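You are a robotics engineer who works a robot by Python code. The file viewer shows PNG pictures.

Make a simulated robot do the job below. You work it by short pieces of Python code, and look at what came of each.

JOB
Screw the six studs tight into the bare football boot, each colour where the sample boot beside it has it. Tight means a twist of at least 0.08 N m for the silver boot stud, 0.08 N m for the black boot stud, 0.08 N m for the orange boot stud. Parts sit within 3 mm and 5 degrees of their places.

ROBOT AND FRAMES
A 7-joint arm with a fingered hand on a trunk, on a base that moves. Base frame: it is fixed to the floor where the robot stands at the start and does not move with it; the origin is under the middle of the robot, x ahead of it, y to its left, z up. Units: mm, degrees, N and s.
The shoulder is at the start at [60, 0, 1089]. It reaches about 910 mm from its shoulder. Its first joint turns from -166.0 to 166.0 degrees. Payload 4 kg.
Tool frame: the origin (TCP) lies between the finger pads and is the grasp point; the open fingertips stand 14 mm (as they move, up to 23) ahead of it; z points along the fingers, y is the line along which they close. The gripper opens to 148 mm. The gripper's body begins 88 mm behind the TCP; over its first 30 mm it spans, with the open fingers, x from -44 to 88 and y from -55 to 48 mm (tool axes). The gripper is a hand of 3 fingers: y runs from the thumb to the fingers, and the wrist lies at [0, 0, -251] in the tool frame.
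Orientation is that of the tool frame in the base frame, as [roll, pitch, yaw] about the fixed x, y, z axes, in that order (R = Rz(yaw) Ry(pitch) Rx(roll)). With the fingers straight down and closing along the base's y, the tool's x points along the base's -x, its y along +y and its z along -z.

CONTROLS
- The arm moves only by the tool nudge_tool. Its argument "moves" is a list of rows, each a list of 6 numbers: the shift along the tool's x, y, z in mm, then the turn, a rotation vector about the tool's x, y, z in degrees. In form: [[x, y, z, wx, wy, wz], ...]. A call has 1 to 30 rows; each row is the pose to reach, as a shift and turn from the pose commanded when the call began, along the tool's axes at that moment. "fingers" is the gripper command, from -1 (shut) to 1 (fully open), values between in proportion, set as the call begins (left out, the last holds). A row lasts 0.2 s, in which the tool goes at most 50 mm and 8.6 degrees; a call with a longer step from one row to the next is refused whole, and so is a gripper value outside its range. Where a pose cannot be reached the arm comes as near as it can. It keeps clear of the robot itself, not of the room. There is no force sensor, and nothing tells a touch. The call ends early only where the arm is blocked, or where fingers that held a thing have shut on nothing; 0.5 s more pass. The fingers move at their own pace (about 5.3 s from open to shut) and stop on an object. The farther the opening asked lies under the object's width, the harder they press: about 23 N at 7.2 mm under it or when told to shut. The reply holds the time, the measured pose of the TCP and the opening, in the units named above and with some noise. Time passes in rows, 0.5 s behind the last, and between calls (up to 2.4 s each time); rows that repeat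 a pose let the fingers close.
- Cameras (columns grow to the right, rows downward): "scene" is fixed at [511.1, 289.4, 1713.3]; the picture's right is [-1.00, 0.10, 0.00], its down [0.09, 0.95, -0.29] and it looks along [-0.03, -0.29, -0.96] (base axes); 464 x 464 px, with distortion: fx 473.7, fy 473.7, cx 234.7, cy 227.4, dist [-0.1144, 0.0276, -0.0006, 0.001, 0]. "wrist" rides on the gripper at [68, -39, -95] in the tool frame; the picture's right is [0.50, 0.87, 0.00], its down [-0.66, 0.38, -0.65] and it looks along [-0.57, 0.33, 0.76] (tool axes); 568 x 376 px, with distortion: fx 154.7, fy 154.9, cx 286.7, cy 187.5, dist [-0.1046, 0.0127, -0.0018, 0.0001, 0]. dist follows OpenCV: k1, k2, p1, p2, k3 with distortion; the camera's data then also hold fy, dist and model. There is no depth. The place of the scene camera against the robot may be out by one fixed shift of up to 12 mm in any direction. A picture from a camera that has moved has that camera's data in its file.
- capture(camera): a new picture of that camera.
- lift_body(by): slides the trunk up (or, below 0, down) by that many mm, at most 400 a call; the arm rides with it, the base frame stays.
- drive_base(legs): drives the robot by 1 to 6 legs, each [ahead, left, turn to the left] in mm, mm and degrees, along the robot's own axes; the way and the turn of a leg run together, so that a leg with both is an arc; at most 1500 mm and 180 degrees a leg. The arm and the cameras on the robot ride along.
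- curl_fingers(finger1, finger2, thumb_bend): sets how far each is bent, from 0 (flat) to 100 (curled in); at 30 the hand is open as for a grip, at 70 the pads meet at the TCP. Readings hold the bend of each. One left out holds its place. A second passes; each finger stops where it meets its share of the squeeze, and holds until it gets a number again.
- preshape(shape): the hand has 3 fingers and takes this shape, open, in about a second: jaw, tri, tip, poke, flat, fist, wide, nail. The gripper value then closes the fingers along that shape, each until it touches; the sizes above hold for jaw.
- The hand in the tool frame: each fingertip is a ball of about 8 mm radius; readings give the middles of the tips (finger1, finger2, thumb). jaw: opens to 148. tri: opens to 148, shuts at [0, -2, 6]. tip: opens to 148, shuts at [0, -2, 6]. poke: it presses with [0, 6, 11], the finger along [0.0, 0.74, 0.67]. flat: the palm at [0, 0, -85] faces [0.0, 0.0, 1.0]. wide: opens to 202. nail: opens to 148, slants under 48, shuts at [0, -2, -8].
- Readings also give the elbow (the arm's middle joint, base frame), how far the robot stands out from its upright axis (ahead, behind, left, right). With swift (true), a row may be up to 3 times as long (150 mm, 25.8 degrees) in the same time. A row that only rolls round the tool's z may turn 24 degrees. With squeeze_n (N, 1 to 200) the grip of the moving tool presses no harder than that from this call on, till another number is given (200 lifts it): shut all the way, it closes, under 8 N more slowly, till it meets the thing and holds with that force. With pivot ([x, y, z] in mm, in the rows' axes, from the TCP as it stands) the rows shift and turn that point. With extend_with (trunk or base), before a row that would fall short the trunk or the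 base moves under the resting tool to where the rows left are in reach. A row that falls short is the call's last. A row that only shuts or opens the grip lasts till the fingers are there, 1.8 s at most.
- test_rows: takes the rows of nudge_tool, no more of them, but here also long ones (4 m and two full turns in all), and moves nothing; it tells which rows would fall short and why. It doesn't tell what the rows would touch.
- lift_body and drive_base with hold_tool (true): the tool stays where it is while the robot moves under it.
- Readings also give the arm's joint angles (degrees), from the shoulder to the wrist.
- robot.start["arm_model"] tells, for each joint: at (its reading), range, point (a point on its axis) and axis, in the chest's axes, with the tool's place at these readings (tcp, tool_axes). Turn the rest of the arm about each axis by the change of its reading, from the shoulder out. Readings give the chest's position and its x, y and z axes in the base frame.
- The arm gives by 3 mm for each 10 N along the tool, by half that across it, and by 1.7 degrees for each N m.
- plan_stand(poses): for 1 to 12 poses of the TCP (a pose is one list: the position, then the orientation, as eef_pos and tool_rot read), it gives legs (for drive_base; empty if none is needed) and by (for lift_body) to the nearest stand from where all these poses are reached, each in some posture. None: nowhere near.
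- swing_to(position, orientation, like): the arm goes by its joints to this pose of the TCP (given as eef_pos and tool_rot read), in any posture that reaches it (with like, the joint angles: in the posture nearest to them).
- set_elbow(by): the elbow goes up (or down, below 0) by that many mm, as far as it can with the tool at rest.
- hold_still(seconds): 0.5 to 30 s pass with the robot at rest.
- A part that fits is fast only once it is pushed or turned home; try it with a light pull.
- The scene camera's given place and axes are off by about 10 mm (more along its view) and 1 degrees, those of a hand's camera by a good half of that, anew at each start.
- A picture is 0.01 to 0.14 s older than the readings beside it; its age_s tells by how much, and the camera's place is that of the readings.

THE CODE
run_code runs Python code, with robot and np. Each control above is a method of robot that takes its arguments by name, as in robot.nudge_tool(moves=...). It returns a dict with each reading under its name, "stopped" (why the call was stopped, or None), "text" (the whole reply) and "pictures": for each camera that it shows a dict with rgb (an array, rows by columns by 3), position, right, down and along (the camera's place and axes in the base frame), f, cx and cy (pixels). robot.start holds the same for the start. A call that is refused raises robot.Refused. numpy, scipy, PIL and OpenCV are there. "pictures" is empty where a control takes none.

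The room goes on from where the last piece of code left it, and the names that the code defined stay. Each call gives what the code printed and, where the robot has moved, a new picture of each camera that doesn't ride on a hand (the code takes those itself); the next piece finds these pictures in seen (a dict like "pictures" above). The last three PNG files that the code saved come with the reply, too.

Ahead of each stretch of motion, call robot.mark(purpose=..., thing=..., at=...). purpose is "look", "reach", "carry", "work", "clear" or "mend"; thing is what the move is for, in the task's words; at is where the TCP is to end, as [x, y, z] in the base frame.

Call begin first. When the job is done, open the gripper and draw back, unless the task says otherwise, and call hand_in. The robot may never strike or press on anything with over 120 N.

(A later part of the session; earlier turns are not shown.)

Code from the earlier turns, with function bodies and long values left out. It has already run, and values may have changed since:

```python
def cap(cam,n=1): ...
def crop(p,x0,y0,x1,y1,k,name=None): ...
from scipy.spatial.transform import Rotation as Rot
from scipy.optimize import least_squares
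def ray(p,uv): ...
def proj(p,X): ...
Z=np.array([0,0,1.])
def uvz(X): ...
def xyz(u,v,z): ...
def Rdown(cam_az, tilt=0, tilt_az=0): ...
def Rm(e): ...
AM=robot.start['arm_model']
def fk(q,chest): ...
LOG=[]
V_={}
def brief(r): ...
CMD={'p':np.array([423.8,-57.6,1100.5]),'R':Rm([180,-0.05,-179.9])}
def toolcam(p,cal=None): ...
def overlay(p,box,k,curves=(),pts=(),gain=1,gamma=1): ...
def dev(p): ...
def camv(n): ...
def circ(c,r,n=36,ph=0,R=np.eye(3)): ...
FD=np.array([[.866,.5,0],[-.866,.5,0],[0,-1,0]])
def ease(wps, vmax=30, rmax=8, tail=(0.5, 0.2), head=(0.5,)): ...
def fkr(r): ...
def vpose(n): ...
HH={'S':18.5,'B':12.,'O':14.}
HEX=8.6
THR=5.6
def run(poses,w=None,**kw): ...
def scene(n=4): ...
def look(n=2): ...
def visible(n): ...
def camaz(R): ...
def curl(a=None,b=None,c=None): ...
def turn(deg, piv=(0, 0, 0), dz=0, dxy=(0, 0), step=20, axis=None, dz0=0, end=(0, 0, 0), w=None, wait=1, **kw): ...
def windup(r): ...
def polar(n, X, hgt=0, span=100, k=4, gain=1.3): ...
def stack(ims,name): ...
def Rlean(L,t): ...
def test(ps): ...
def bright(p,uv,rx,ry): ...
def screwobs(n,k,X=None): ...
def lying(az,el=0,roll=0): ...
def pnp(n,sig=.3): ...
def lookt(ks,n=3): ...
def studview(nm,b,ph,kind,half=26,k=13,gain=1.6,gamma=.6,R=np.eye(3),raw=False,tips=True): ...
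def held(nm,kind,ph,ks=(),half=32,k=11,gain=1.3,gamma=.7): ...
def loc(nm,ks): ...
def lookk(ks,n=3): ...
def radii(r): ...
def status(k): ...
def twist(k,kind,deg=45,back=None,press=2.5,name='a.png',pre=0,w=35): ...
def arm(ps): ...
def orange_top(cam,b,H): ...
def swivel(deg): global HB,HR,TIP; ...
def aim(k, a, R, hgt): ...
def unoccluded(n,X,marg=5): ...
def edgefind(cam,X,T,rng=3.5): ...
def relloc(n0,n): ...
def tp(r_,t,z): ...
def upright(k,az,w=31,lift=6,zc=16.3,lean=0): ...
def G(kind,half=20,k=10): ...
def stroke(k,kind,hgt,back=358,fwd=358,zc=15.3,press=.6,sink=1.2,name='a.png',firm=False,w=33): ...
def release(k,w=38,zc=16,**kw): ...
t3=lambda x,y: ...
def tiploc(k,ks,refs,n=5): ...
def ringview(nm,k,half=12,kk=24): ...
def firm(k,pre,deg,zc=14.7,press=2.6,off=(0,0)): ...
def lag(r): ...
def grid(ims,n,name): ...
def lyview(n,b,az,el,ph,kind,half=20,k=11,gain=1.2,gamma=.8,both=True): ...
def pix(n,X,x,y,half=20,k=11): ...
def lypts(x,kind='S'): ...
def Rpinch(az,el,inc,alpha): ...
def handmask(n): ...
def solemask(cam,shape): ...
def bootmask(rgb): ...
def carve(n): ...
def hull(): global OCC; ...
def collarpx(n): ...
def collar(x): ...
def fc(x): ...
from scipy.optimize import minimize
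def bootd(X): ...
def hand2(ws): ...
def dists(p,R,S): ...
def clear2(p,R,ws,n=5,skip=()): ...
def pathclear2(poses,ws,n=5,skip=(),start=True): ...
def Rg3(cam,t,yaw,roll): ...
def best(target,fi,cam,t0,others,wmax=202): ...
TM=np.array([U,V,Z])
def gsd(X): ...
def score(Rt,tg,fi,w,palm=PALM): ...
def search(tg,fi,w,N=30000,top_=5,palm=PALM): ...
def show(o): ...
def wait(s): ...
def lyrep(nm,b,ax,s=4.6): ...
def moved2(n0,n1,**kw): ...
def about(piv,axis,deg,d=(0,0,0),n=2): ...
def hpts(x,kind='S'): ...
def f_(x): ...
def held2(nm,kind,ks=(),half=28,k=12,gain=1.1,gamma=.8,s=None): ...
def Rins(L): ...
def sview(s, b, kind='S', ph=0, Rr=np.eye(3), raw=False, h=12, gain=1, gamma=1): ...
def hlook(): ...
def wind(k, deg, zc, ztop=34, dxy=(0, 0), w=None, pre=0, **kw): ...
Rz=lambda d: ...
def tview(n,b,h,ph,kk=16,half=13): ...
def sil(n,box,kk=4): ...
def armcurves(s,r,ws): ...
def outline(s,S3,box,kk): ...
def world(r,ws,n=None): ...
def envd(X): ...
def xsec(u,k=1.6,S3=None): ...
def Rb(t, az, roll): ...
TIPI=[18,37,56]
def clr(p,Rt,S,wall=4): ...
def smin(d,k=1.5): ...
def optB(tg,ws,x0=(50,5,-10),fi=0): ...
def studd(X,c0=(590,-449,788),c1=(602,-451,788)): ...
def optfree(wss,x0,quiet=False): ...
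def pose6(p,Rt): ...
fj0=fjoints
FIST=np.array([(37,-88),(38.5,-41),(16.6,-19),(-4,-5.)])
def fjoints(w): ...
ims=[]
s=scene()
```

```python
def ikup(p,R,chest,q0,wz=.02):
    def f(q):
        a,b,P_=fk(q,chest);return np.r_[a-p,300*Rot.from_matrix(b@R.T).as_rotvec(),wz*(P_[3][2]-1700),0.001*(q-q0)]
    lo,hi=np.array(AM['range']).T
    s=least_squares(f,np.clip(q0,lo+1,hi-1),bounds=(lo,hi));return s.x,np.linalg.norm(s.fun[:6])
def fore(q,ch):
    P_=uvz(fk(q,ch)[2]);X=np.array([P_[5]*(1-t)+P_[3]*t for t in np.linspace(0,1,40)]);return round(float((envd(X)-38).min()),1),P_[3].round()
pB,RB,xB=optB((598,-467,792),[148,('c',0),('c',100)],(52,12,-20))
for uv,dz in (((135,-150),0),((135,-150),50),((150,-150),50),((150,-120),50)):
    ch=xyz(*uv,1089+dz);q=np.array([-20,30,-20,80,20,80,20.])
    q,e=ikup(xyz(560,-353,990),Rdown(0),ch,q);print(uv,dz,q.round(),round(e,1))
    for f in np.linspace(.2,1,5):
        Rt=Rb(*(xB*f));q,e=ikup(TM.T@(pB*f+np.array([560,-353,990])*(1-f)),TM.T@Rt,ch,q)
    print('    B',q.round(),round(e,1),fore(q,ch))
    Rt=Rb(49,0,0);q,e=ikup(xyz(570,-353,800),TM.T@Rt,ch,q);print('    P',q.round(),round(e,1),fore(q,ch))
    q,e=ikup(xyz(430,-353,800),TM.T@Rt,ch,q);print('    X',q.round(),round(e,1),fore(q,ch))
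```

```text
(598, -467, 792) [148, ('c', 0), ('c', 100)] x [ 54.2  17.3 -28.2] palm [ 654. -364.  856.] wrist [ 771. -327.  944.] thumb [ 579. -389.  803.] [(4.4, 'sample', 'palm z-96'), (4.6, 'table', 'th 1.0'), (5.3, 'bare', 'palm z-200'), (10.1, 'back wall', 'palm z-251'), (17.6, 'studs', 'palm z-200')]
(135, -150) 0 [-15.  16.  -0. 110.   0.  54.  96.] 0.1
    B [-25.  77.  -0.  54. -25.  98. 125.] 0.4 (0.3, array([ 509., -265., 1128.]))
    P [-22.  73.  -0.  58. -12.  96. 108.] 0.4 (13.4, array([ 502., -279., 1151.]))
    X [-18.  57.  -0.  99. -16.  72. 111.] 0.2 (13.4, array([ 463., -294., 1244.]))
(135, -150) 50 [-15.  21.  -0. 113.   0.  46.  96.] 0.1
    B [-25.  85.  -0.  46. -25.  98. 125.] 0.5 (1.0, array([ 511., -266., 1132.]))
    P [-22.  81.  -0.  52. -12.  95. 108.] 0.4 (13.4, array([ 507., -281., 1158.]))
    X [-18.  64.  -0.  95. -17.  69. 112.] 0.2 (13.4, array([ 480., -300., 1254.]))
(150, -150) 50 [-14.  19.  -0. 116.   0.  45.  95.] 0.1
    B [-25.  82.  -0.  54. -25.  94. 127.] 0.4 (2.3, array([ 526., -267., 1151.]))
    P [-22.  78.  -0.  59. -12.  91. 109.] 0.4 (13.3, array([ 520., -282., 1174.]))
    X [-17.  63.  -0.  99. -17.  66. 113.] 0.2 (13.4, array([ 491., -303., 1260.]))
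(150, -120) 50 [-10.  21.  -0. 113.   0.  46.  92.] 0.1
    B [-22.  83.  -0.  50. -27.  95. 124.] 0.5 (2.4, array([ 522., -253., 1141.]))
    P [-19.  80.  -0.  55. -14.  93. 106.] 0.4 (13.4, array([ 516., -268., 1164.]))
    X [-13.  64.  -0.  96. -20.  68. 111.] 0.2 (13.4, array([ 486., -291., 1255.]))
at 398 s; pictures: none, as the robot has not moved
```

```python
def sync(r):
    r.pop('pictures',None);brief(r);a,R=fkr(r);CMD['p']=(a*2+np.array(r['eef_pos']))/3;CMD['R']=Rot.from_matrix([R,R,Rm(r['tool_rot'])]).mean().as_matrix();r['cmd']=(CMD['p'].copy(),CMD['R'].copy())
    print('   fk',uvz(a),'chest',uvz(r['chest position']),r['robot x, y, heading'],'elbow',uvz(r['elbow']));return r
robot.mark(purpose='clear',thing='silver boot stud',at=list(CMD['p']+50*Z))
r=sync(robot.lift_body(by=50));assert not r['stopped'],r['text']
d=xyz(141,-148,0)[:2]-np.array(r['robot x, y, heading'][:2]);print(d)
robot.mark(purpose='reach',thing='orange boot stud',at=list(CMD['p']+np.r_[d,0]))
r=sync(robot.drive_base(legs=[[float(d[0]),float(d[1]),0.]]));print(r['text'])
```

```text
t 399.6 uvz [ 514.01 -251.75  997.  ] rot [180.0, 0.0, -109.8] w 32.7 q [-64.8, 58.0, -83.9, 108.9, 60.7, 75.1, 161.4] stop None
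   fk [ 514.61 -251.71  996.86] chest [  90.27   -9.2  1138.1 ] [76.1, 51.0, 0.1] elbow [ 409.48   51.94 1312.1 ]
[126.31 -79.58]
t 401.1 uvz [ 560.41 -390.85  999.4 ] rot [180.0, 0.1, -109.8] w 32.7 q [-64.8, 57.9, -83.9, 108.9, 60.7, 75.1, 161.4] stop None
   fk [ 560.89 -391.87  997.89] chest [ 136.47 -149.04 1138.4 ] [199.2, -31.6, 0.2] elbow [ 457.5   -89.47 1312.3 ]
time_s: 401.1
eef_pos: [682.0, 41.2, 999.4]
tool_rot: [180.0, 0.1, -109.8]
grip_width: 32.7
shape: jaw
bend: [61.0, 61.0, 61.0]
fingertips: [[20.8, 12.8, 6.0], [-20.4, 11.3, 6.1], [0.2, -23.5, 5.7]]
joint angles: [-64.8, 57.9, -83.9, 108.9, 60.7, 75.1, 161.4]
elbow: [414.3, 213.7, 1312.3]
trunk travel left (down, up): [-574.0, 16.0]
robot x, y, heading: [199.2, -31.6, 0.2]
stands out: [549.0, 349.0, 327.0, 323.0]
chest position: [199.5, -32.2, 1138.4]
chest axes: [[1.0, 0.0009, 0.0006], [-0.0009, 1.0, 0.0], [-0.0006, 0.0, 1.0]]
at 401 s; pictures: scene
```

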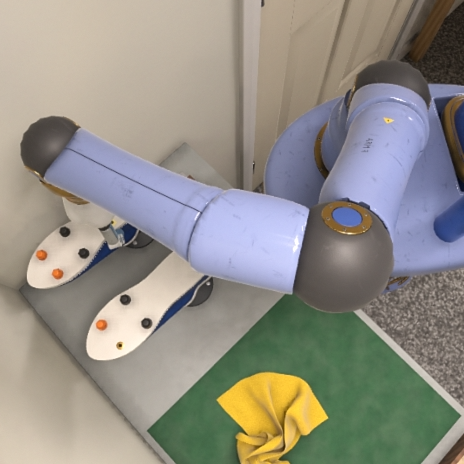

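```python
SHD=uvz(np.array(LOG[-1]['chest position'])+[60,0,0])
def forearm(wr,sw=0):
    d=wr-SHD;L=np.linalg.norm(d);d/=L;a=(338.6**2-325.4**2+L*L)/(2*L);hh=np.sqrt(max(338.6**2-a*a,0));up=np.array([0,0,1.])-d[2]*d;up/=np.linalg.norm(up)
    el=SHD+a*d+hh*(np.cos(np.radians(sw))*up+np.sin(np.radians(sw))*np.cross(up,d));t=np.linspace(.05,.5,12)[:,None];return wr*(1-t)+el*t
def PB(x): Rt=Rb(*x[3:]);return np.array(x[:3])+100*Rt[:,2],Rt
def WB(x): p,Rt=PB(x);return TM.T@p,TM.T@Rt
STUD=[(590,-449,788),(602,-451,788)]
def alld(p,Rt,S,stud=True):
    d=clr(p,Rt,S)
    if stud:d=np.minimum(d,studd(p+S[:,:3]@Rt.T,*STUD)-S[:,3]+4)
    return np.r_[d,gsd(forearm(p-251*Rt[:,2]))-37]
def optw(wss,x0,fix,lam=.004,xr=None,stud=True,cap_=12):
    S=[hand2(ws) for ws in wss];x0=np.array(x0,float);xr=x0 if xr is None else np.array(xr,float);fr=[i for i in range(6) if i not in fix]
    def f(y):
        x=x0.copy();x[fr]=y;p,Rt=PB(x);return -smin(np.concatenate([alld(p,Rt,s,stud) for s in S]+[[cap_]]))+lam*((x-xr)**2).sum()
    s=minimize(f,x0[fr],method='Nelder-Mead',options=dict(xatol=.05,fatol=.01,maxfev=3000,initial_simplex=x0[fr]+np.vstack([np.zeros(len(fr)),4*np.eye(len(fr))])));x=x0.copy();x[fr]=s.x
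    p,Rt=PB(x);print(x.round(1),round(-s.fun,1),'tcp',p.round(),min(clear2(*WB(x),ws,3) for ws in wss));return x
WS0=[('c',0),('c',0),('c',100)]
for t0 in (15,30,45):
    print('tilt',t0)
    for zz,uu in ((1000,575),(960,575),(940,575),(920,575),(905,585),(895,605),(885,630),(877,650)):
        optw([WS0],[uu,-353,zz,t0 if zz>900 else (t0+45)/2 if zz>890 else 45,0,0],[2] if zz>900 else [0])
```

```text
tilt 15
[ 576.6 -357.6 1000.    20.8    6.    21.5] 7.8 tcp [ 541. -361.  907.] [(10.5, 'bare', 'th 1.0'), (12.2, 'sample', 'f1 1.3'), (15.4, 'studs', 'cam')]
[ 573.4 -352.   960.    16.7   -5.7   -3.4] 4.7 tcp [ 545. -349.  864.] [(6.2, 'bare', 'th 1.0'), (6.3, 'sample', 'f1 0.7'), (26.8, 'studs', 'cam')]
[ 571.6 -352.1  940.    20.2   -5.8   -2.8] 4.2 tcp [ 537. -349.  846.] [(5.8, 'bare', 'th 1.0'), (6.0, 'sample', 'palm z-96'), (29.6, 'studs', 'cam')]
[ 576.2 -353.2  920.     8.5   -2.5    0.8] 3.2 tcp [ 561. -353.  821.] [(4.8, 'bare', 'palm z-104'), (5.3, 'sample', 'f1 1.7'), (16.2, 'table', 'f1 3.0')]
[ 580.5 -353.   905.     9.6   -1.1   -0.7] 3.4 tcp [ 564. -353.  806.] [(1.3, 'table', 'f1 3.0'), (4.6, 'bare', 'palm z-112'), (4.7, 'sample', 'palm z-104')]
[ 605.  -353.   890.    35.6    0.6   -1.1] 2.8 tcp [ 547. -354.  809.] [(-1.2, 'table', 'f1 3.0'), (0.6, 'sample stand', 'f1 3.0'), (4.4, 'sample', 'palm z-112')]
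[ 630.  -354.1  874.6   48.7   -1.4   -3.3] 2.1 tcp [ 555. -352.  809.] [(-1.1, 'table', 'f1 3.0'), (1.6, 'sample stand', 'f1 3.0'), (3.7, 'bare', 'palm z-104')]
[ 650.  -354.6  865.9   51.8   -3.7  -20.4] 5.1 tcp [ 572. -350.  804.] [(2.6, 'table', 'f1 3.0'), (4.8, 'sample stand', 'f1 3.0'), (8.7, 'bare', 'palm z-112')]
tilt 30
[ 574.8 -352.8 1000.    50.4   -5.7   11.6] 9.3 tcp [ 498. -345.  936.] [(13.0, 'bare', 'th 1.0'), (13.8, 'sample', 'f1 1.5'), (15.1, 'studs', 'th 1.2')]
[ 576.1 -350.4  960.    27.4   -5.7  -10. ] 4.8 tcp [ 530. -346.  871.] [(6.5, 'bare', 'th 1.0'), (6.6, 'sample', 'f1 0.3'), (19.1, 'studs', 'cam')]
[ 574.9 -351.8  940.    28.    -5.5   -5.4] 4.3 tcp [ 528. -347.  852.] [(5.8, 'bare', 'th 1.0'), (5.9, 'sample', 'palm z-96'), (26.3, 'studs', 'palm z-112')]
[ 576.9 -353.2  920.    28.8   -4.5    0.1] 3.2 tcp [ 529. -349.  832.] [(4.5, 'bare', 'th 1.0'), (4.6, 'sample', 'palm z-104'), (16.8, 'sample stand', 'f1 3.0')]
[ 576.7 -353.1  905.    44.5   -0.1   -0.9] 2.1 tcp [ 507. -353.  834.] [(4.4, 'bare', 'th 0.8'), (4.7, 'sample', 'f1 0.8'), (16.9, 'studs', 'palm z-180')]
[ 605.  -353.   888.6   37.2    0.6   -1.2] 2.9 tcp [ 545. -354.  809.] [(-1.2, 'table', 'f1 3.0'), (-0.4, 'sample stand', 'f1 3.0'), (4.4, 'sample', 'palm z-112')]
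[ 630.  -354.1  874.6   48.7   -1.4   -3.3] 2.1 tcp [ 555. -352.  809.] [(-1.1, 'table', 'f1 3.0'), (1.6, 'sample stand', 'f1 3.0'), (3.7, 'bare', 'palm z-104')]
[ 650.  -354.6  865.9   51.8   -3.7  -20.4] 5.1 tcp [ 572. -350.  804.] [(2.6, 'table', 'f1 3.0'), (4.8, 'sample stand', 'f1 3.0'), (8.7, 'bare', 'palm z-112')]
tilt 45
[ 576.4 -351.4 1000.    55.4   -5.1    5.7] 11.2 tcp [ 494. -344.  943.] [(13.5, 'bare', 'th 1.0'), (14.4, 'sample', 'f1 1.8'), (14.7, 'studs', 'th 1.2')]
[ 578.8 -353.6  960.    40.5   -1.5    0.2] 4.1 tcp [ 514. -352.  884.] [(5.5, 'bare', 'th 0.7'), (5.7, 'sample', 'f1 0.8'), (27.0, 'studs', 'palm z-112')]
[ 570.8 -353.8  940.    46.9   -0.8    1.6] 4.3 tcp [ 498. -353.  872.] [(5.9, 'bare', 'th 0.8'), (6.1, 'sample', 'f1 0.8'), (29.9, 'studs', 'palm z-124')]
[ 569.8 -353.   920.    50.5   -0.7   -0.9] 3.8 tcp [ 493. -352.  856.] [(5.5, 'sample', 'f1 0.5'), (5.7, 'bare', 'th 0.5'), (19.5, 'studs', 'palm z-165')]
[ 580.2 -353.2  905.    50.2    0.3   -0.3] 3.2 tcp [ 503. -354.  841.] [(4.6, 'bare', 'th 0.7'), (4.7, 'sample', 'f1 0.8'), (14.1, 'studs', 'palm z-180')]
[ 605.  -353.   886.9   39.3   -0.1   -1. ] 2.7 tcp [ 542. -353.  809.] [(-0.8, 'sample stand', 'f1 3.0'), (-0.8, 'table', 'f1 3.0'), (4.3, 'sample', 'palm z-112')]
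[ 630.  -354.1  874.6   48.7   -1.4   -3.3] 2.1 tcp [ 555. -352.  809.] [(-1.1, 'table', 'f1 3.0'), (1.6, 'sample stand', 'f1 3.0'), (3.7, 'bare', 'palm z-104')]
[ 650.  -354.6  865.9   51.8   -3.7  -20.4] 5.1 tcp [ 572. -350.  804.] [(2.6, 'table', 'f1 3.0'), (4.8, 'sample stand', 'f1 3.0'), (8.7, 'bare', 'palm z-112')]
at 401 s; pictures: none, as the robot has not moved
```

```python
xH=np.array([575,-353,1040,48,0,0.]);pH,RH=WB(xH)
ps=ease([(pH,RH)],rmax=8.4);print(len(ps),pathclear2(ps,33));arm(ps);assert test(ps)
robot.mark(purpose='reach',thing='orange boot stud',at=list(pH))
r=run(ps,squeeze_n=12);print(uvz(r['elbow']))
ch=np.array(r['chest position']);q,e=ikup(CMD['p'],CMD['R'],ch,np.array(r['joint angles']));print(q.round(),fore(q,ch))
```

```text
17 [(16.3, 'side wall', 'cam', 4), (23.1, 'studs', 'f1 2.7', 13), (31.5, 'sample', 'f1 3.0', 14), (33.8, 'bare', 'th 2.8', 16), (92.6, 'back wall', 'palm z-251', 16)]
4 [-54.  56. -73.  98.  49.  86. 135.] 0.0 elbow [ 468. -142. 1316.] wrist [ 596. -429. 1231.]
9 [-49.  59. -62.  88.  35.  94. 108.] 0.0 elbow [ 482. -165. 1297.] wrist [ 650. -423. 1192.]
14 [-51.  61. -53.  86.  19.  94.  81.] 0.0 elbow [ 486. -147. 1285.] wrist [ 685. -364. 1147.]
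16 [-52.  60. -52.  87.  17.  93.  77.] 0.0 elbow [ 486. -142. 1285.] wrist [ 687. -353. 1141.]
every row is in reach
fingertips at the last pose, as now bent (base frame): [[628.0, 19.0, 960.0], [596.0, 21.0, 987.0], [602.0, 52.0, 960.0]]
t 404.9 uvz [ 501.11 -353.63  971.9 ] rot [150.7, 40.2, -2.5] w 32.7 q [-51.8, 60.5, -51.7, 86.6, 16.5, 93.2, 77.2] stop None
   meas-cmd [ 0.42 -0.63 -1.19] fk-cmd [ 0.6  -1.07 -0.23] [ 0.03  0.21 -0.05] tips [[20.8, 12.8, 6.0], [-20.4, 11.3, 6.1], [0.2, -23.5, 5.7]] chest [200.9, -31.9, 1139.3]
[ 488.15 -142.92 1284.6 ]
[-20.  47.  -0.  87. -13.  92. 107.] (85.4, array([ 443., -272., 1341.]))
at 405 s; pictures: scene
```

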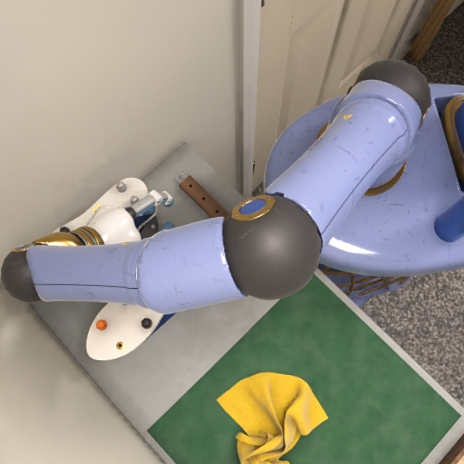

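```python
s0=scene();r0=LOG[-1];ims=[crop(s0,0,150,240,330,5)]
r=robot.set_elbow(by=50);r.pop('pictures',None);r['cmd']=(CMD['p'].copy(),CMD['R'].copy());brief(r);print(uvz(r['elbow']))
r=curl(100,0,100)
ims[0].save('a.png')
```

```text
t 406.1 uvz [ 501.22 -353.33  972.1 ] rot [150.8, 40.2, -2.7] w 32.7 q [-34.0, 49.5, -21.2, 86.6, -2.4, 90.9, 96.0] stop None
[ 459.72 -222.7  1331.8 ]
t 407.4 uvz [ 501.09 -353.49  971.9 ] rot [150.9, 40.2, -2.6] w 0.1 q [-34.1, 49.6, -21.3, 86.6, -2.3, 90.9, 95.8] stop None
   tips [[7.6, 8.8, 0.4], [-46.7, 27.2, 10.0], [-0.5, 2.5, -7.4]] r [11.6, 54.0, 2.5] [71.0, 44.0, 78.0]
at 407 s; pictures: scene, a.png
```

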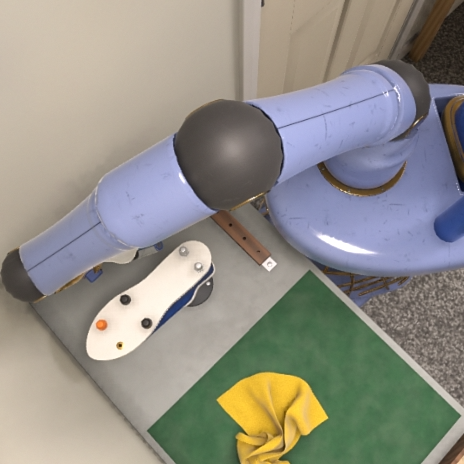

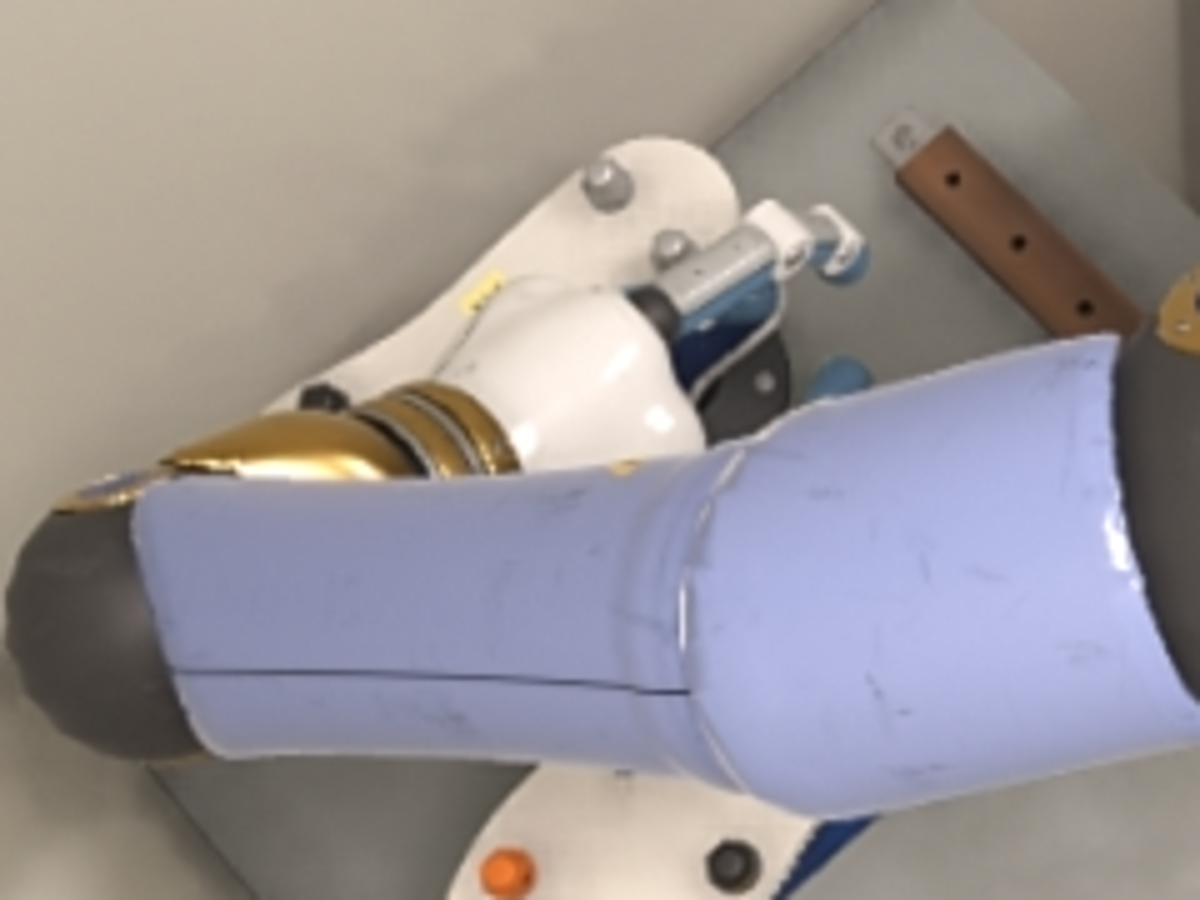

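```python
r=wait(1.0);r['cmd']=(CMD['p'].copy(),CMD['R'].copy())
nm,p,a,R=lookt([],3);crop(p,0,0,568,376,2,'a.png')
```

```text
t 408.4 uvz [ 501.09 -353.49  971.9 ] rot [150.9, 40.2, -2.6] w 10.9 q [-34.1, 49.6, -21.3, 86.6, -2.3, 90.9, 95.8] stop None
   tips [[2.4, 1.2, -4.5], [-74.3, 43.4, 3.5], [0.5, 21.4, -20.8]] [76.0, 28.0, 96.0]
w154
at 408 s; pictures: scene, a.png
```

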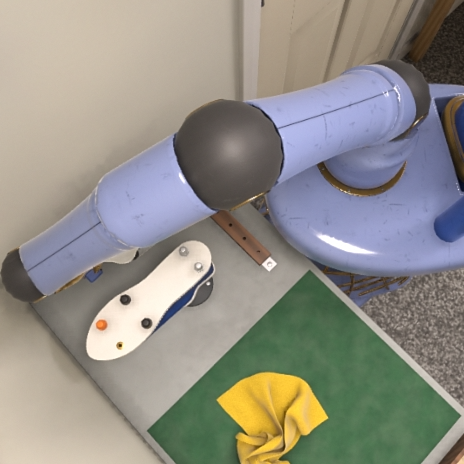

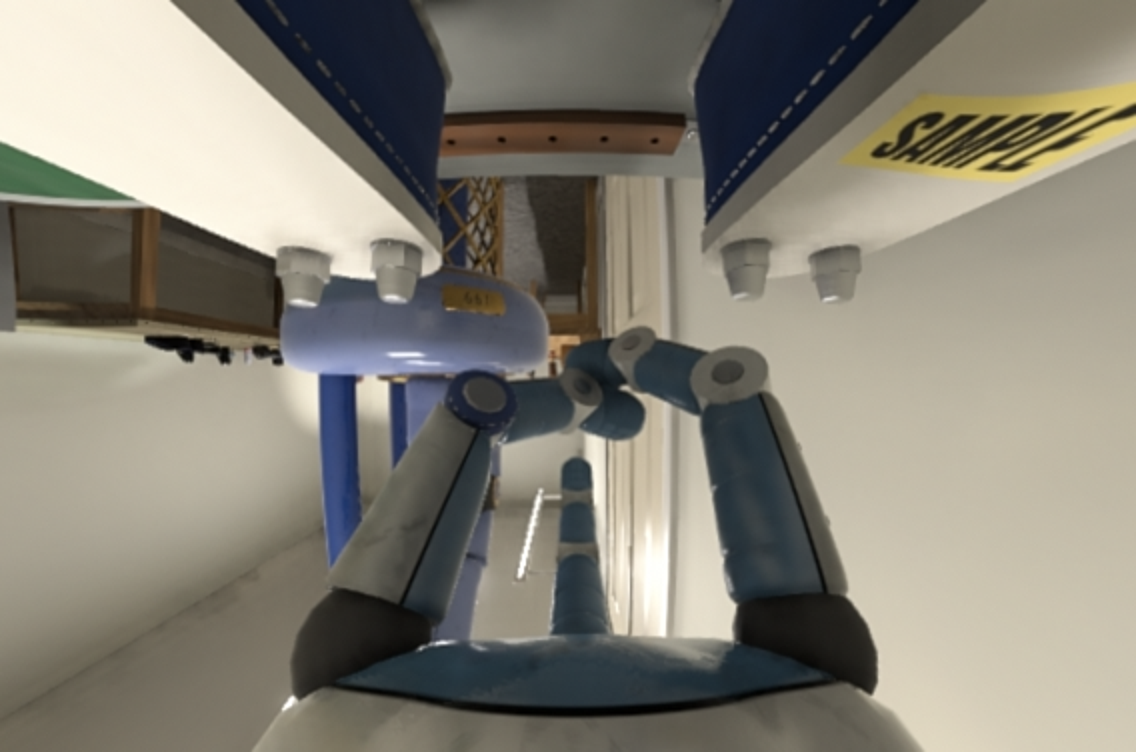

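```python
CUR=[]
for t in (.5,.5,.8):
    r=wait(t);CUR.append((r['bend'],r['fingertips']));r['cmd']=(CMD['p'].copy(),CMD['R'].copy());nm,p,a,R=lookt([],3)
crop(p,0,0,568,376,2,'a.png');print(r['text'])
```

```text
t 408.9 uvz [ 501.09 -353.49  971.9 ] rot [150.9, 40.2, -2.6] w 17.8 q [-34.1, 49.6, -21.3, 86.6, -2.3, 90.9, 95.8] stop None
   tips [[-1.8, -0.8, -7.7], [-86.1, 50.1, -4.5], [-0.4, 26.2, -27.7]] [78.0, 15.0, 100.0]
w155 t 409.4 uvz [ 501.09 -353.49  971.9 ] rot [150.9, 40.2, -2.6] w 22.6 q [-34.1, 49.6, -21.3, 86.6, -2.3, 90.9, 95.8] stop None
   tips [[-6.2, -2.4, -12.1], [-93.8, 54.1, -10.7], [-0.2, 27.5, -33.1]] [81.0, 7.0, 100.0]
w156 t 410.2 uvz [ 501.09 -353.49  971.9 ] rot [150.9, 40.2, -2.6] w 26.8 q [-34.1, 49.6, -21.3, 86.6, -2.3, 90.9, 95.8] stop None
   tips [[-12.0, -7.1, -21.1], [-95.3, 55.2, -12.0], [0.2, 27.5, -39.5]] [87.0, 5.0, 100.0]
w157 time_s: 410.2
eef_pos: [612.3, 33.7, 971.9]
tool_rot: [150.9, 40.2, -2.6]
grip_width: 26.8
shape: fingers
bend: [87.0, 5.0, 100.0]
fingertips: [[-12.0, -7.1, -21.1], [-95.3, 55.2, -12.0], [0.2, 27.5, -39.5]]
joint angles: [-34.1, 49.6, -21.3, 86.6, -2.3, 90.9, 95.8]
elbow: [498.7, 110.6, 1331.8]
trunk travel left (down, up): [-574.0, 16.0]
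robot x, y, heading: [199.0, -31.5, 0.1]
stands out: [621.0, 349.0, 325.0, 323.0]
chest position: [200.8, -31.8, 1138.8]
chest axes: [[1.0, 0.0008, -0.0001], [-0.0008, 1.0, -0.0001], [0.0001, 0.0001, 1.0]]
at 410 s; pictures: scene, a.png
```

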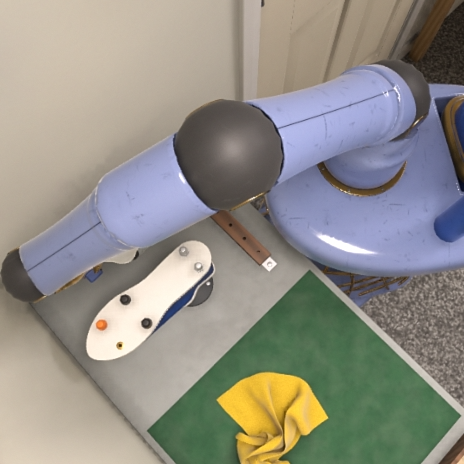

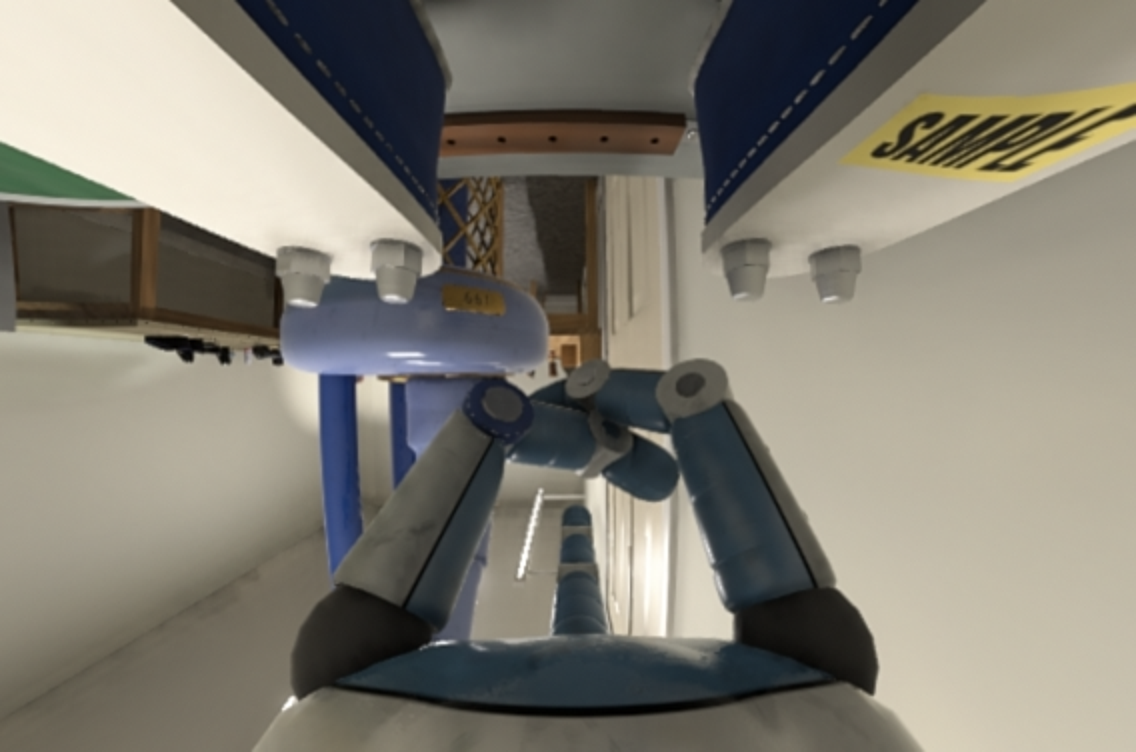

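```python
def jt(n,fi,x,y,h):
    c=toolcam(V_[n]);o,d=ray(c,((x+.5)/2-.5,(y+.5)/2-.5));fd=FD[fi];nn=np.cross([0,0,1],fd);nn*=np.sign(nn@o);X=o+d*(h-o@nn)/(d@nn);return np.array([X@fd,X[2]]).round(1)
for n,fi,k_,m_ in (('w157',2,(502,405),(608,438)),('w157',0,(690,383),(588,378)),('w154',2,(484,396),(582,388)),('w154',0,(728,372),(630,341)),('w153',0,(762,363),(678,314)),('w153',2,(381,364),(489,331)),('w135',2,(305,361),(340,273)),('w135',0,(740,371),(663,326))):
    K=jt(n,fi,*k_,11);M=jt(n,fi,*m_,9.5);t=np.array(V_[n]['r']['fingertips'][fi]);T=np.array([t@FD[fi],t[2]]).round(1)
    print(n,fi,V_[n]['r']['bend'][fi],K,M,T,np.linalg.norm(K-[37,-88]).round(1),np.linalg.norm(M-K).round(1),np.linalg.norm(T-M).round(1))
nm='w157';a,R=loc(nm,['r1','r2','r3','r4','r5']);print(uvz(a),uvz(vpose(nm)[0]))
sil(nm,(100,0,468,200),4).save('a.png')
```

```text
w157 2 100.0 [ 26.8 -42.8] [ -4.5 -39.7] [-27.5 -39.5] 46.3 31.5 23.0
w157 0 87.0 [ 36.5 -41. ] [  9.6 -22.4] [-13.9 -21.1] 47.0 32.7 23.5
w154 2 96.0 [ 31.4 -42.1] [  3.5 -23.6] [-21.4 -20.8] 46.2 33.5 25.1
w154 0 76.0 [ 45.  -42.1] [ 24.8 -13.9] [ 2.7 -4.5] 46.6 34.7 24.0
w153 0 61.0 [ 52.  -43.3] [ 41.1 -11.5] [24.4  6. ] 47.1 33.6 24.2
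w153 2 61.0 [ 54.1 -43.9] [ 35.3 -15.6] [23.5  5.7] 47.3 34.0 24.4
w135 2 31.0 [ 66.1 -50.2] [ 76.8 -18.3] [87.6  3.9] 47.7 33.6 24.7
w135 0 65.0 [ 47.2 -43.1] [ 35.6 -13.9] [19.5  6.1] 46.0 31.4 25.7
pnp {'r1': 0.06, 'r2': 0.06, 'r3': 0.09, 'r4': 0.02, 'r5': 0.07} pose-cmd [ 0.33 -0.32 -0.77]
[ 501.01 -353.32  972.32] [ 501.12 -353.36  972.37]
at 410 s; pictures: a.png
```

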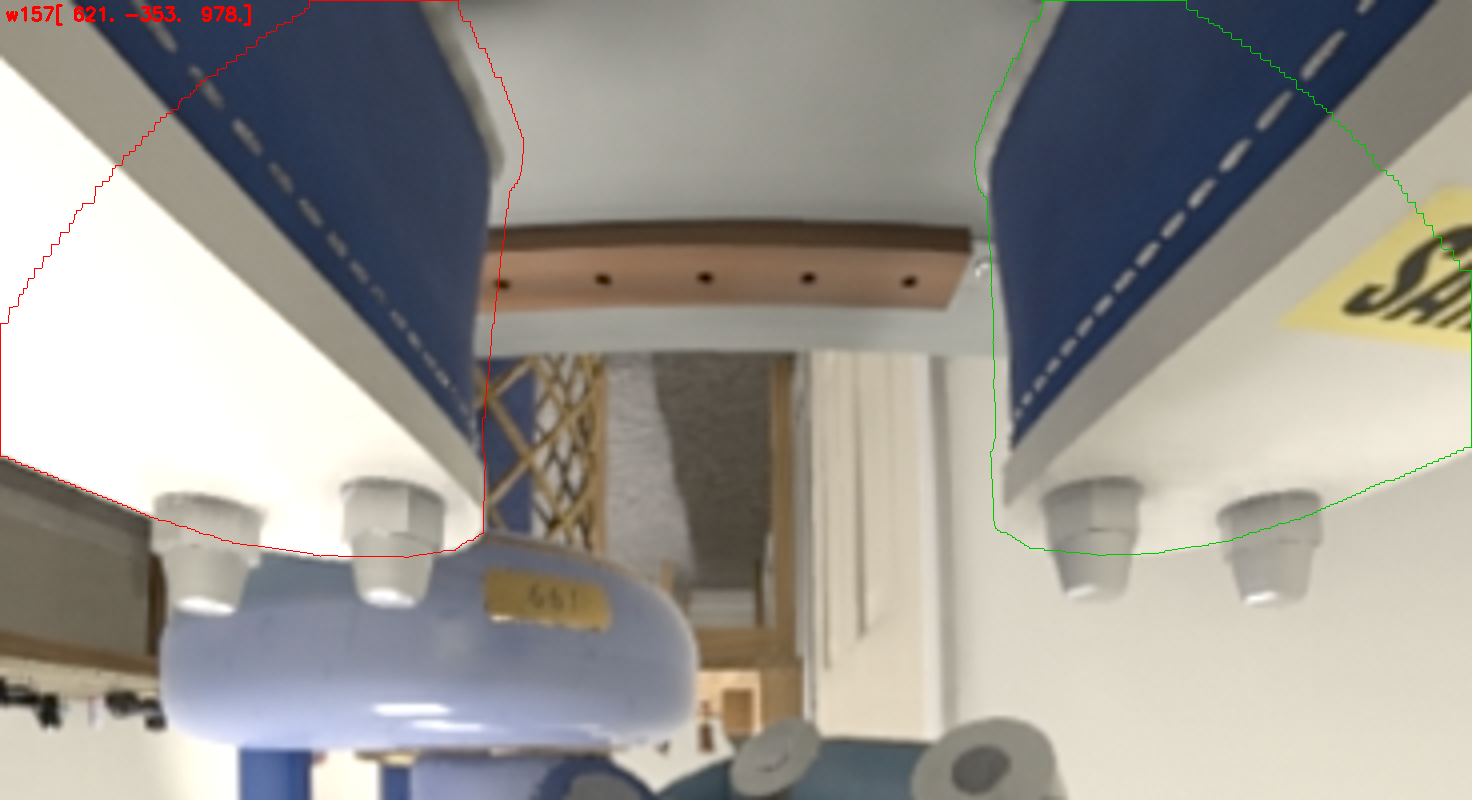

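```python
CB=[0,5,15,30,44,61,70,76,87,100]
CJ=np.array([[(73.5,-58.5),(93,-30.5),(110,-12)],[(73.5,-58.5),(93,-30.5),(110,-12)],[(70,-55),(86,-25),(100,-4.5)],[(65,-50),(76,-18),(86,4)],[(59,-46.5),(58,-14),(55,8)],[(53,-43.6),(38,-13.5),(24,6)],[(48,-42.5),(27,-15),(8,5)],[(45,-42),(24.8,-14),(2.7,-4.5)],[(36.5,-41),(9.6,-22.4),(-14,-21)],[(26.8,-42.8),(-4.5,-39.7),(-27.5,-39.5)]])
def fjoints(w):
    if isinstance(w,tuple): return np.vstack([[37,-88],np.array([np.interp(w[1],CB,c) for c in CJ.reshape(-1,6).T]).reshape(3,2)])
    return fj0(w)
C_=lambda *b:[('c',x) for x in b]
def optT(tg,ws,x0,fi=0,lam=.002,cap_=14,stud=False):
    S=hand2(ws);tip=S[TIPI[fi],:3];x0=np.array(x0,float)
    def f(x):
        Rt=Rb(*x);return -smin(np.r_[alld(np.array(tg)-Rt@tip,Rt,S,stud),cap_])+lam*((x-x0)**2).sum()
    s=minimize(f,x0,method='Nelder-Mead',options=dict(xatol=.05,fatol=.01,initial_simplex=x0+np.vstack([np.zeros(3),4*np.eye(3)])));Rt=Rb(*s.x);p=np.array(tg)-Rt@tip;x=np.r_[p-100*Rt[:,2],s.x]
    print(tg,[w[1] for w in ws],x.round(1),'wrist',(p-251*Rt[:,2]).round(),'fore',(gsd(forearm(p-251*Rt[:,2]))-37).min().round(1),clear2(*WB(x),ws,5));return x
for tg in [(598,-468,791),(598,-470,808),(598,-450,810)]:
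    for b in (0,15):
        optT(tg,C_(b,55,100),(48,0,-30))
print()
for zz,uu in ((1000,575),(960,575),(920,575),(890,580),(865,595),(860,620),(858,645)):
    optw([C_(87,0,100),C_(87,55,100),C_(100,30,100)],[uu,-353,zz,48,0,0],[2] if zz>870 else [0])
```

```text
(598, -468, 791) [0, 55, 100] [ 653.3 -356.7  857.3   46.4    1.6  -26. ] wrist [ 763. -354.  961.] fore 23.4 [(3.7, 'table', 'f1 3.0'), (11.3, 'sample', 'palm z-112'), (12.0, 'bare', 'palm z-165'), (16.7, 'back wall', 'palm z-251'), (19.7, 'sample stand', 'f1 3.0')]
(598, -468, 791) [15, 55, 100] [ 654.3 -359.6  855.7   47.8    7.6  -29.5] wrist [ 765. -345.  957.] fore 17.3 [(3.7, 'table', 'f1 3.0'), (10.0, 'sample', 'palm z-112'), (10.5, 'bare', 'palm z-180'), (15.0, 'back wall', 'palm z-251'), (19.7, 'sample stand', 'f1 3.0')]
(598, -470, 808) [0, 55, 100] [ 662.6 -354.9  857.2   44.     5.7  -40.6] wrist [ 767. -344.  966.] fore 19.4 [(7.0, 'sample', 'f1 1.0'), (7.6, 'bare', 'palm z-165'), (8.0, 'table', 'th 1.0'), (11.4, 'back wall', 'palm z-251'), (18.7, 'studs', 'palm z-180')]
(598, -470, 808) [15, 55, 100] [ 662.5 -357.8  856.7   45.9   11.6  -44.3] wrist [ 769. -336.  962.] fore 17.9 [(6.1, 'sample', 'f1 1.0'), (6.8, 'bare', 'palm z-180'), (7.9, 'table', 'th 1.0'), (10.3, 'back wall', 'palm z-251'), (17.5, 'studs', 'palm z-180')]
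(598, -450, 810) [0, 55, 100] [ 669.1 -353.   883.3   43.6  -11.4  -22.8] wrist [ 771. -373.  993.] fore 14.8 [(1.9, 'bare', 'palm z-112'), (2.9, 'sample', 'palm z-112'), (6.3, 'back wall', 'palm z-251'), (18.4, 'studs', 'palm z-165'), (22.7, 'table', 'f1 3.0')]
(598, -450, 810) [15, 55, 100] [ 677.7 -351.3  865.    35.9    4.3  -52.4] wrist [ 766. -345.  987.] fore 20.4 [(3.7, 'table', 'f2 3.0'), (6.0, 'sample', 'f1 1.0'), (6.7, 'bare', 'palm z-150'), (10.7, 'back wall', 'palm z-251'), (17.1, 'studs', 'palm z-165')]

[ 575.  -350.3 1000.    49.4   -1.6   -0.2] 11.9 tcp [ 499. -348.  935.] [(14.8, 'sample', 'f1 1.0'), (20.4, 'bare', 'th 1.0'), (25.5, 'studs', 'th 1.0')]
[ 577.9 -356.2  960.    55.7   -1.9   17.5] 6.6 tcp [ 495. -353.  904.] [(10.0, 'bare', 'th 0.3'), (10.0, 'sample', 'f1 0.7'), (19.9, 'studs', 'th 3.0')]
[ 572.6 -353.   920.    51.    -2.9    0.7] 3.6 tcp [ 495. -349.  857.] [(5.8, 'bare', 'palm z-96'), (5.8, 'sample', 'palm z-96'), (19.5, 'studs', 'palm z-165')]
[ 576.4 -352.9  890.    51.6   -3.8    2. ] 3.6 tcp [ 498. -348.  828.] [(5.8, 'sample', 'palm z-104'), (6.0, 'bare', 'palm z-96'), (13.9, 'studs', 'palm z-180')]
[ 595.  -353.3  860.1   46.2   -2.     0.8] 4.2 tcp [ 523. -351.  791.] [(6.2, 'bare', 'palm z-104'), (6.4, 'sample', 'palm z-112'), (8.7, 'table', 'cam')]
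[ 620.  -352.9  856.1   44.    -2.8    2.5] 4.1 tcp [ 551. -350.  784.] [(6.0, 'sample', 'palm z-112'), (6.2, 'bare', 'palm z-104'), (7.0, 'table', 'cam')]
[ 645.  -354.7  857.4   44.3   -2.   -15. ] 7.2 tcp [ 575. -352.  786.] [(10.0, 'bare', 'palm z-112'), (10.1, 'table', 'cam'), (10.3, 'sample', 'palm z-165')]
at 410 s; pictures: none, as the robot has not moved
```

```python
wss=[C_(b,50,100) for b in (87,70,61,52,44,37,30,22,15,10,0)]
for x0 in ([655,-354,868,46,0,-36],[650,-354,862,52,5,-36],[668,-354,868,42,5,-40]):
    xO=optw(wss,x0,[],lam=.001)
    p_,Rt=PB(xO);print([(p_+Rt@hand2(w)[18,:3]).round().tolist() for w in wss], min((studd(p_+hand2(w)[:,:3]@Rt.T,*STUD)-hand2(w)[:,3]).min() for w in wss).round(1))
```

```text
[ 650.  -353.1  857.1   54.3    5.5  -31.4] 3.0 tcp [ 569. -361.  799.] [(-0.0, 'sample stand', 'f1 3.0'), (6.3, 'sample', 'f1 1.2'), (7.3, 'bare', 'palm z-180')]
[[585.0, -345.0, 811.0], [566.0, -369.0, 796.0], [566.0, -385.0, 796.0], [567.0, -402.0, 796.0], [567.0, -416.0, 795.0], [570.0, -432.0, 797.0], [573.0, -447.0, 798.0], [577.0, -454.0, 801.0], [581.0, -460.0, 803.0], [584.0, -465.0, 806.0], [588.0, -470.0, 808.0]] 0.8
[ 649.8 -353.4  856.9   54.4    5.7  -31.5] 3.2 tcp [ 569. -362.  799.] [(0.0, 'sample stand', 'f1 3.0'), (6.2, 'sample', 'f1 1.2'), (7.3, 'bare', 'palm z-180')]
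[[585.0, -346.0, 811.0], [566.0, -370.0, 796.0], [566.0, -386.0, 796.0], [567.0, -402.0, 796.0], [567.0, -417.0, 795.0], [570.0, -432.0, 797.0], [573.0, -448.0, 798.0], [577.0, -455.0, 801.0], [581.0, -461.0, 804.0], [584.0, -466.0, 806.0], [588.0, -470.0, 808.0]] 0.8
[ 681.9 -353.   872.7   33.4   -6.2  -42.1] 3.0 tcp [ 627. -347.  789.] [(-1.4, 'table', 'f1 3.0'), (6.3, 'bare', 'palm z-124'), (6.6, 'sample', 'palm z-112')]
[[643.0, -335.0, 805.0], [622.0, -354.0, 786.0], [617.0, -370.0, 787.0], [612.0, -385.0, 788.0], [608.0, -399.0, 789.0], [604.0, -414.0, 792.0], [601.0, -429.0, 796.0], [601.0, -436.0, 800.0], [602.0, -443.0, 804.0], [602.0, -448.0, 808.0], [603.0, -453.0, 812.0]] 1.0
at 410 s; pictures: none, as the robot has not moved
```

```python
wp=[[575,-352.5,985,48,-1,0],[575,-353,935,49,-2,0],[577,-353,890,49,-2,0],[595,-353.3,866,46,-2,0],[620,-353,861,44.5,-2,0],[645,-354.3,861,44.5,-1,-15]]
sp=[25,18,15,15,15,15]
ps=ease([(*WB(np.array(x,float)),v_) for x,v_ in zip(wp,sp)],rmax=6)
for ws in (C_(87,0,100),C_(87,45,100)):print(len(ps),pathclear2(ps,ws))
arm(ps);assert test(ps)
robot.mark(purpose='reach',thing='orange boot stud',at=list(ps[-1][0]))
curl(90,45,None)
r=run(ps)
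nm,p,a,R=lookt([],4);crop(p,0,0,568,376,2,'a.png')
```

```text
17 [(2.8, 'sample', 'f1 0.5', 9), (4.5, 'bare', 'palm z-104', 13), (11.6, 'table', 'cam', 13), (14.6, 'studs', 'palm z-225', 12), (19.3, 'sample stand', 'f1 1.0', 11)]
17 [(2.8, 'sample', 'f1 0.5', 9), (4.5, 'bare', 'palm z-104', 13), (11.6, 'table', 'cam', 13), (14.6, 'studs', 'palm z-225', 12), (19.3, 'sample stand', 'f1 1.0', 11)]
4 [-32.  61. -19.  84.   1.  84.  98.] 0.0 elbow [ 493. -231. 1273.] wrist [ 688. -356. 1046.]
9 [-31.  70. -18.  77.   3.  80. 100.] 0.0 elbow [ 510. -239. 1219.] wrist [ 697. -357.  980.]
14 [-31.  78. -19.  60.   6.  86. 110.] 0.0 elbow [ 517. -242. 1172.] wrist [ 744. -356.  969.]
16 [-31.  80. -20.  57.   7.  88. 114.] 0.0 elbow [ 518. -241. 1165.] wrist [ 751. -356.  968.]
every row is in reach
fingertips at the last pose, as now bent (base frame): [[672.0, 97.0, 807.0], [600.0, 61.0, 872.0], [693.0, 71.0, 831.0]]
t 411.5 uvz [ 501.09 -353.49  971.9 ] rot [150.9, 40.2, -2.6] w 27.2 q [-34.1, 49.6, -21.3, 86.6, -2.3, 90.9, 95.8] stop None
   tips [[-11.5, -6.7, -22.3], [-69.2, 40.4, 6.1], [0.8, 28.5, -41.2]] r [13.3, 80.1, 28.5] [87.0, 32.0, 100.0]
t 415.2 uvz [ 574.62 -354.03  790.  ] rot [145.1, 29.7, -17.1] w 28.2 q [-31.2, 80.2, -20.2, 56.4, 7.4, 88.3, 113.9] stop None
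   meas-cmd [-0.3  -0.95  0.33] fk-cmd [ 0.88 -1.34 -0.43] [-0.01  0.14  0.18] tips [[-11.5, -6.7, -22.3], [-47.2, 26.6, 6.7], [0.0, 26.2, -45.3]] chest [201.0, -31.8, 1138.8]
w158
at 415 s; pictures: scene, a.png
```

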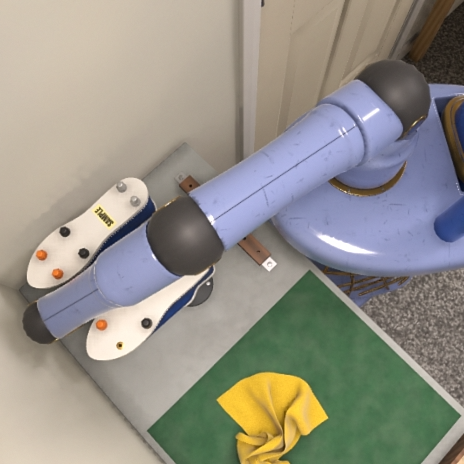

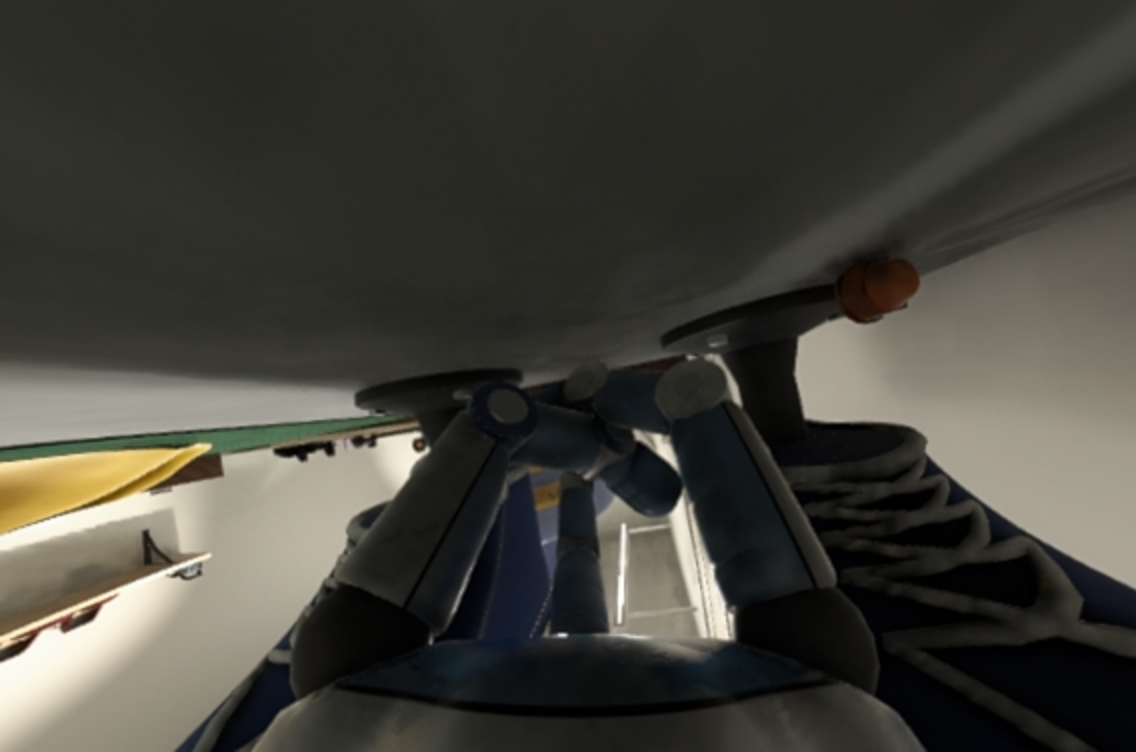

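```python
V_['w158']['rgb']=cap('wrist',10)['rgb']
print(HEX,THR,HH)
b=xyz(593,-449.5,788)
grid(lyview('w158',b,-10,-3,0,'O',half=32,k=8,gain=2.2,gamma=.7)+lyview('w107',b,-10,-3,0,'O',half=16,k=16,gain=1.3,gamma=.7)+lyview('w124',b,-10,-3,0,'O',half=12,k=21,gain=1.3,gamma=.7),2,'a.png')
sil('w158',(100,80,500,376),3).save('b.png')
for n in V_:
    c=camv(n)
    if uvz(c['position'])[0]>690:print(n,uvz(c['position']).round(),proj(c,b).round())
```

```text
8.6 5.6 {'S': 18.5, 'B': 13.0, 'O': 15.0}
w66 [ 711. -321. 1041.] [[381. 121.]]
w68 [ 717. -299. 1038.] [[367. 151.]]
w85 [ 769. -284. 1039.] [[350. 183.]]
w87 [ 734. -232. 1038.] [[283. 202.]]
w88 [ 696. -220. 1038.] [[241. 193.]]
w89 [ 697. -221. 1039.] [[242. 191.]]
w90 [ 697. -221. 1039.] [[242. 191.]]
w91 [ 697. -221. 1038.] [[242. 192.]]
w92 [ 755. -251. 1042.] [[312. 198.]]
w93 [ 756. -252. 1040.] [[313. 198.]]
w107 [ 701. -294. 1040.] [[423.  54.]]
w115 [ 715. -226. 1038.] [[378. 171.]]
w116 [ 712. -281. 1038.] [[418.  96.]]
w117 [ 697. -194. 1038.] [[335. 197.]]
w118 [ 713. -278. 1037.] [[418. 100.]]
w119 [ 712. -277. 1041.] [[419.  98.]]
w120 [ 712. -277. 1041.] [[419.  98.]]
w158 [ 692. -375.  804.] [[431. 145.]]
at 415 s; pictures: a.png, b.png
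```

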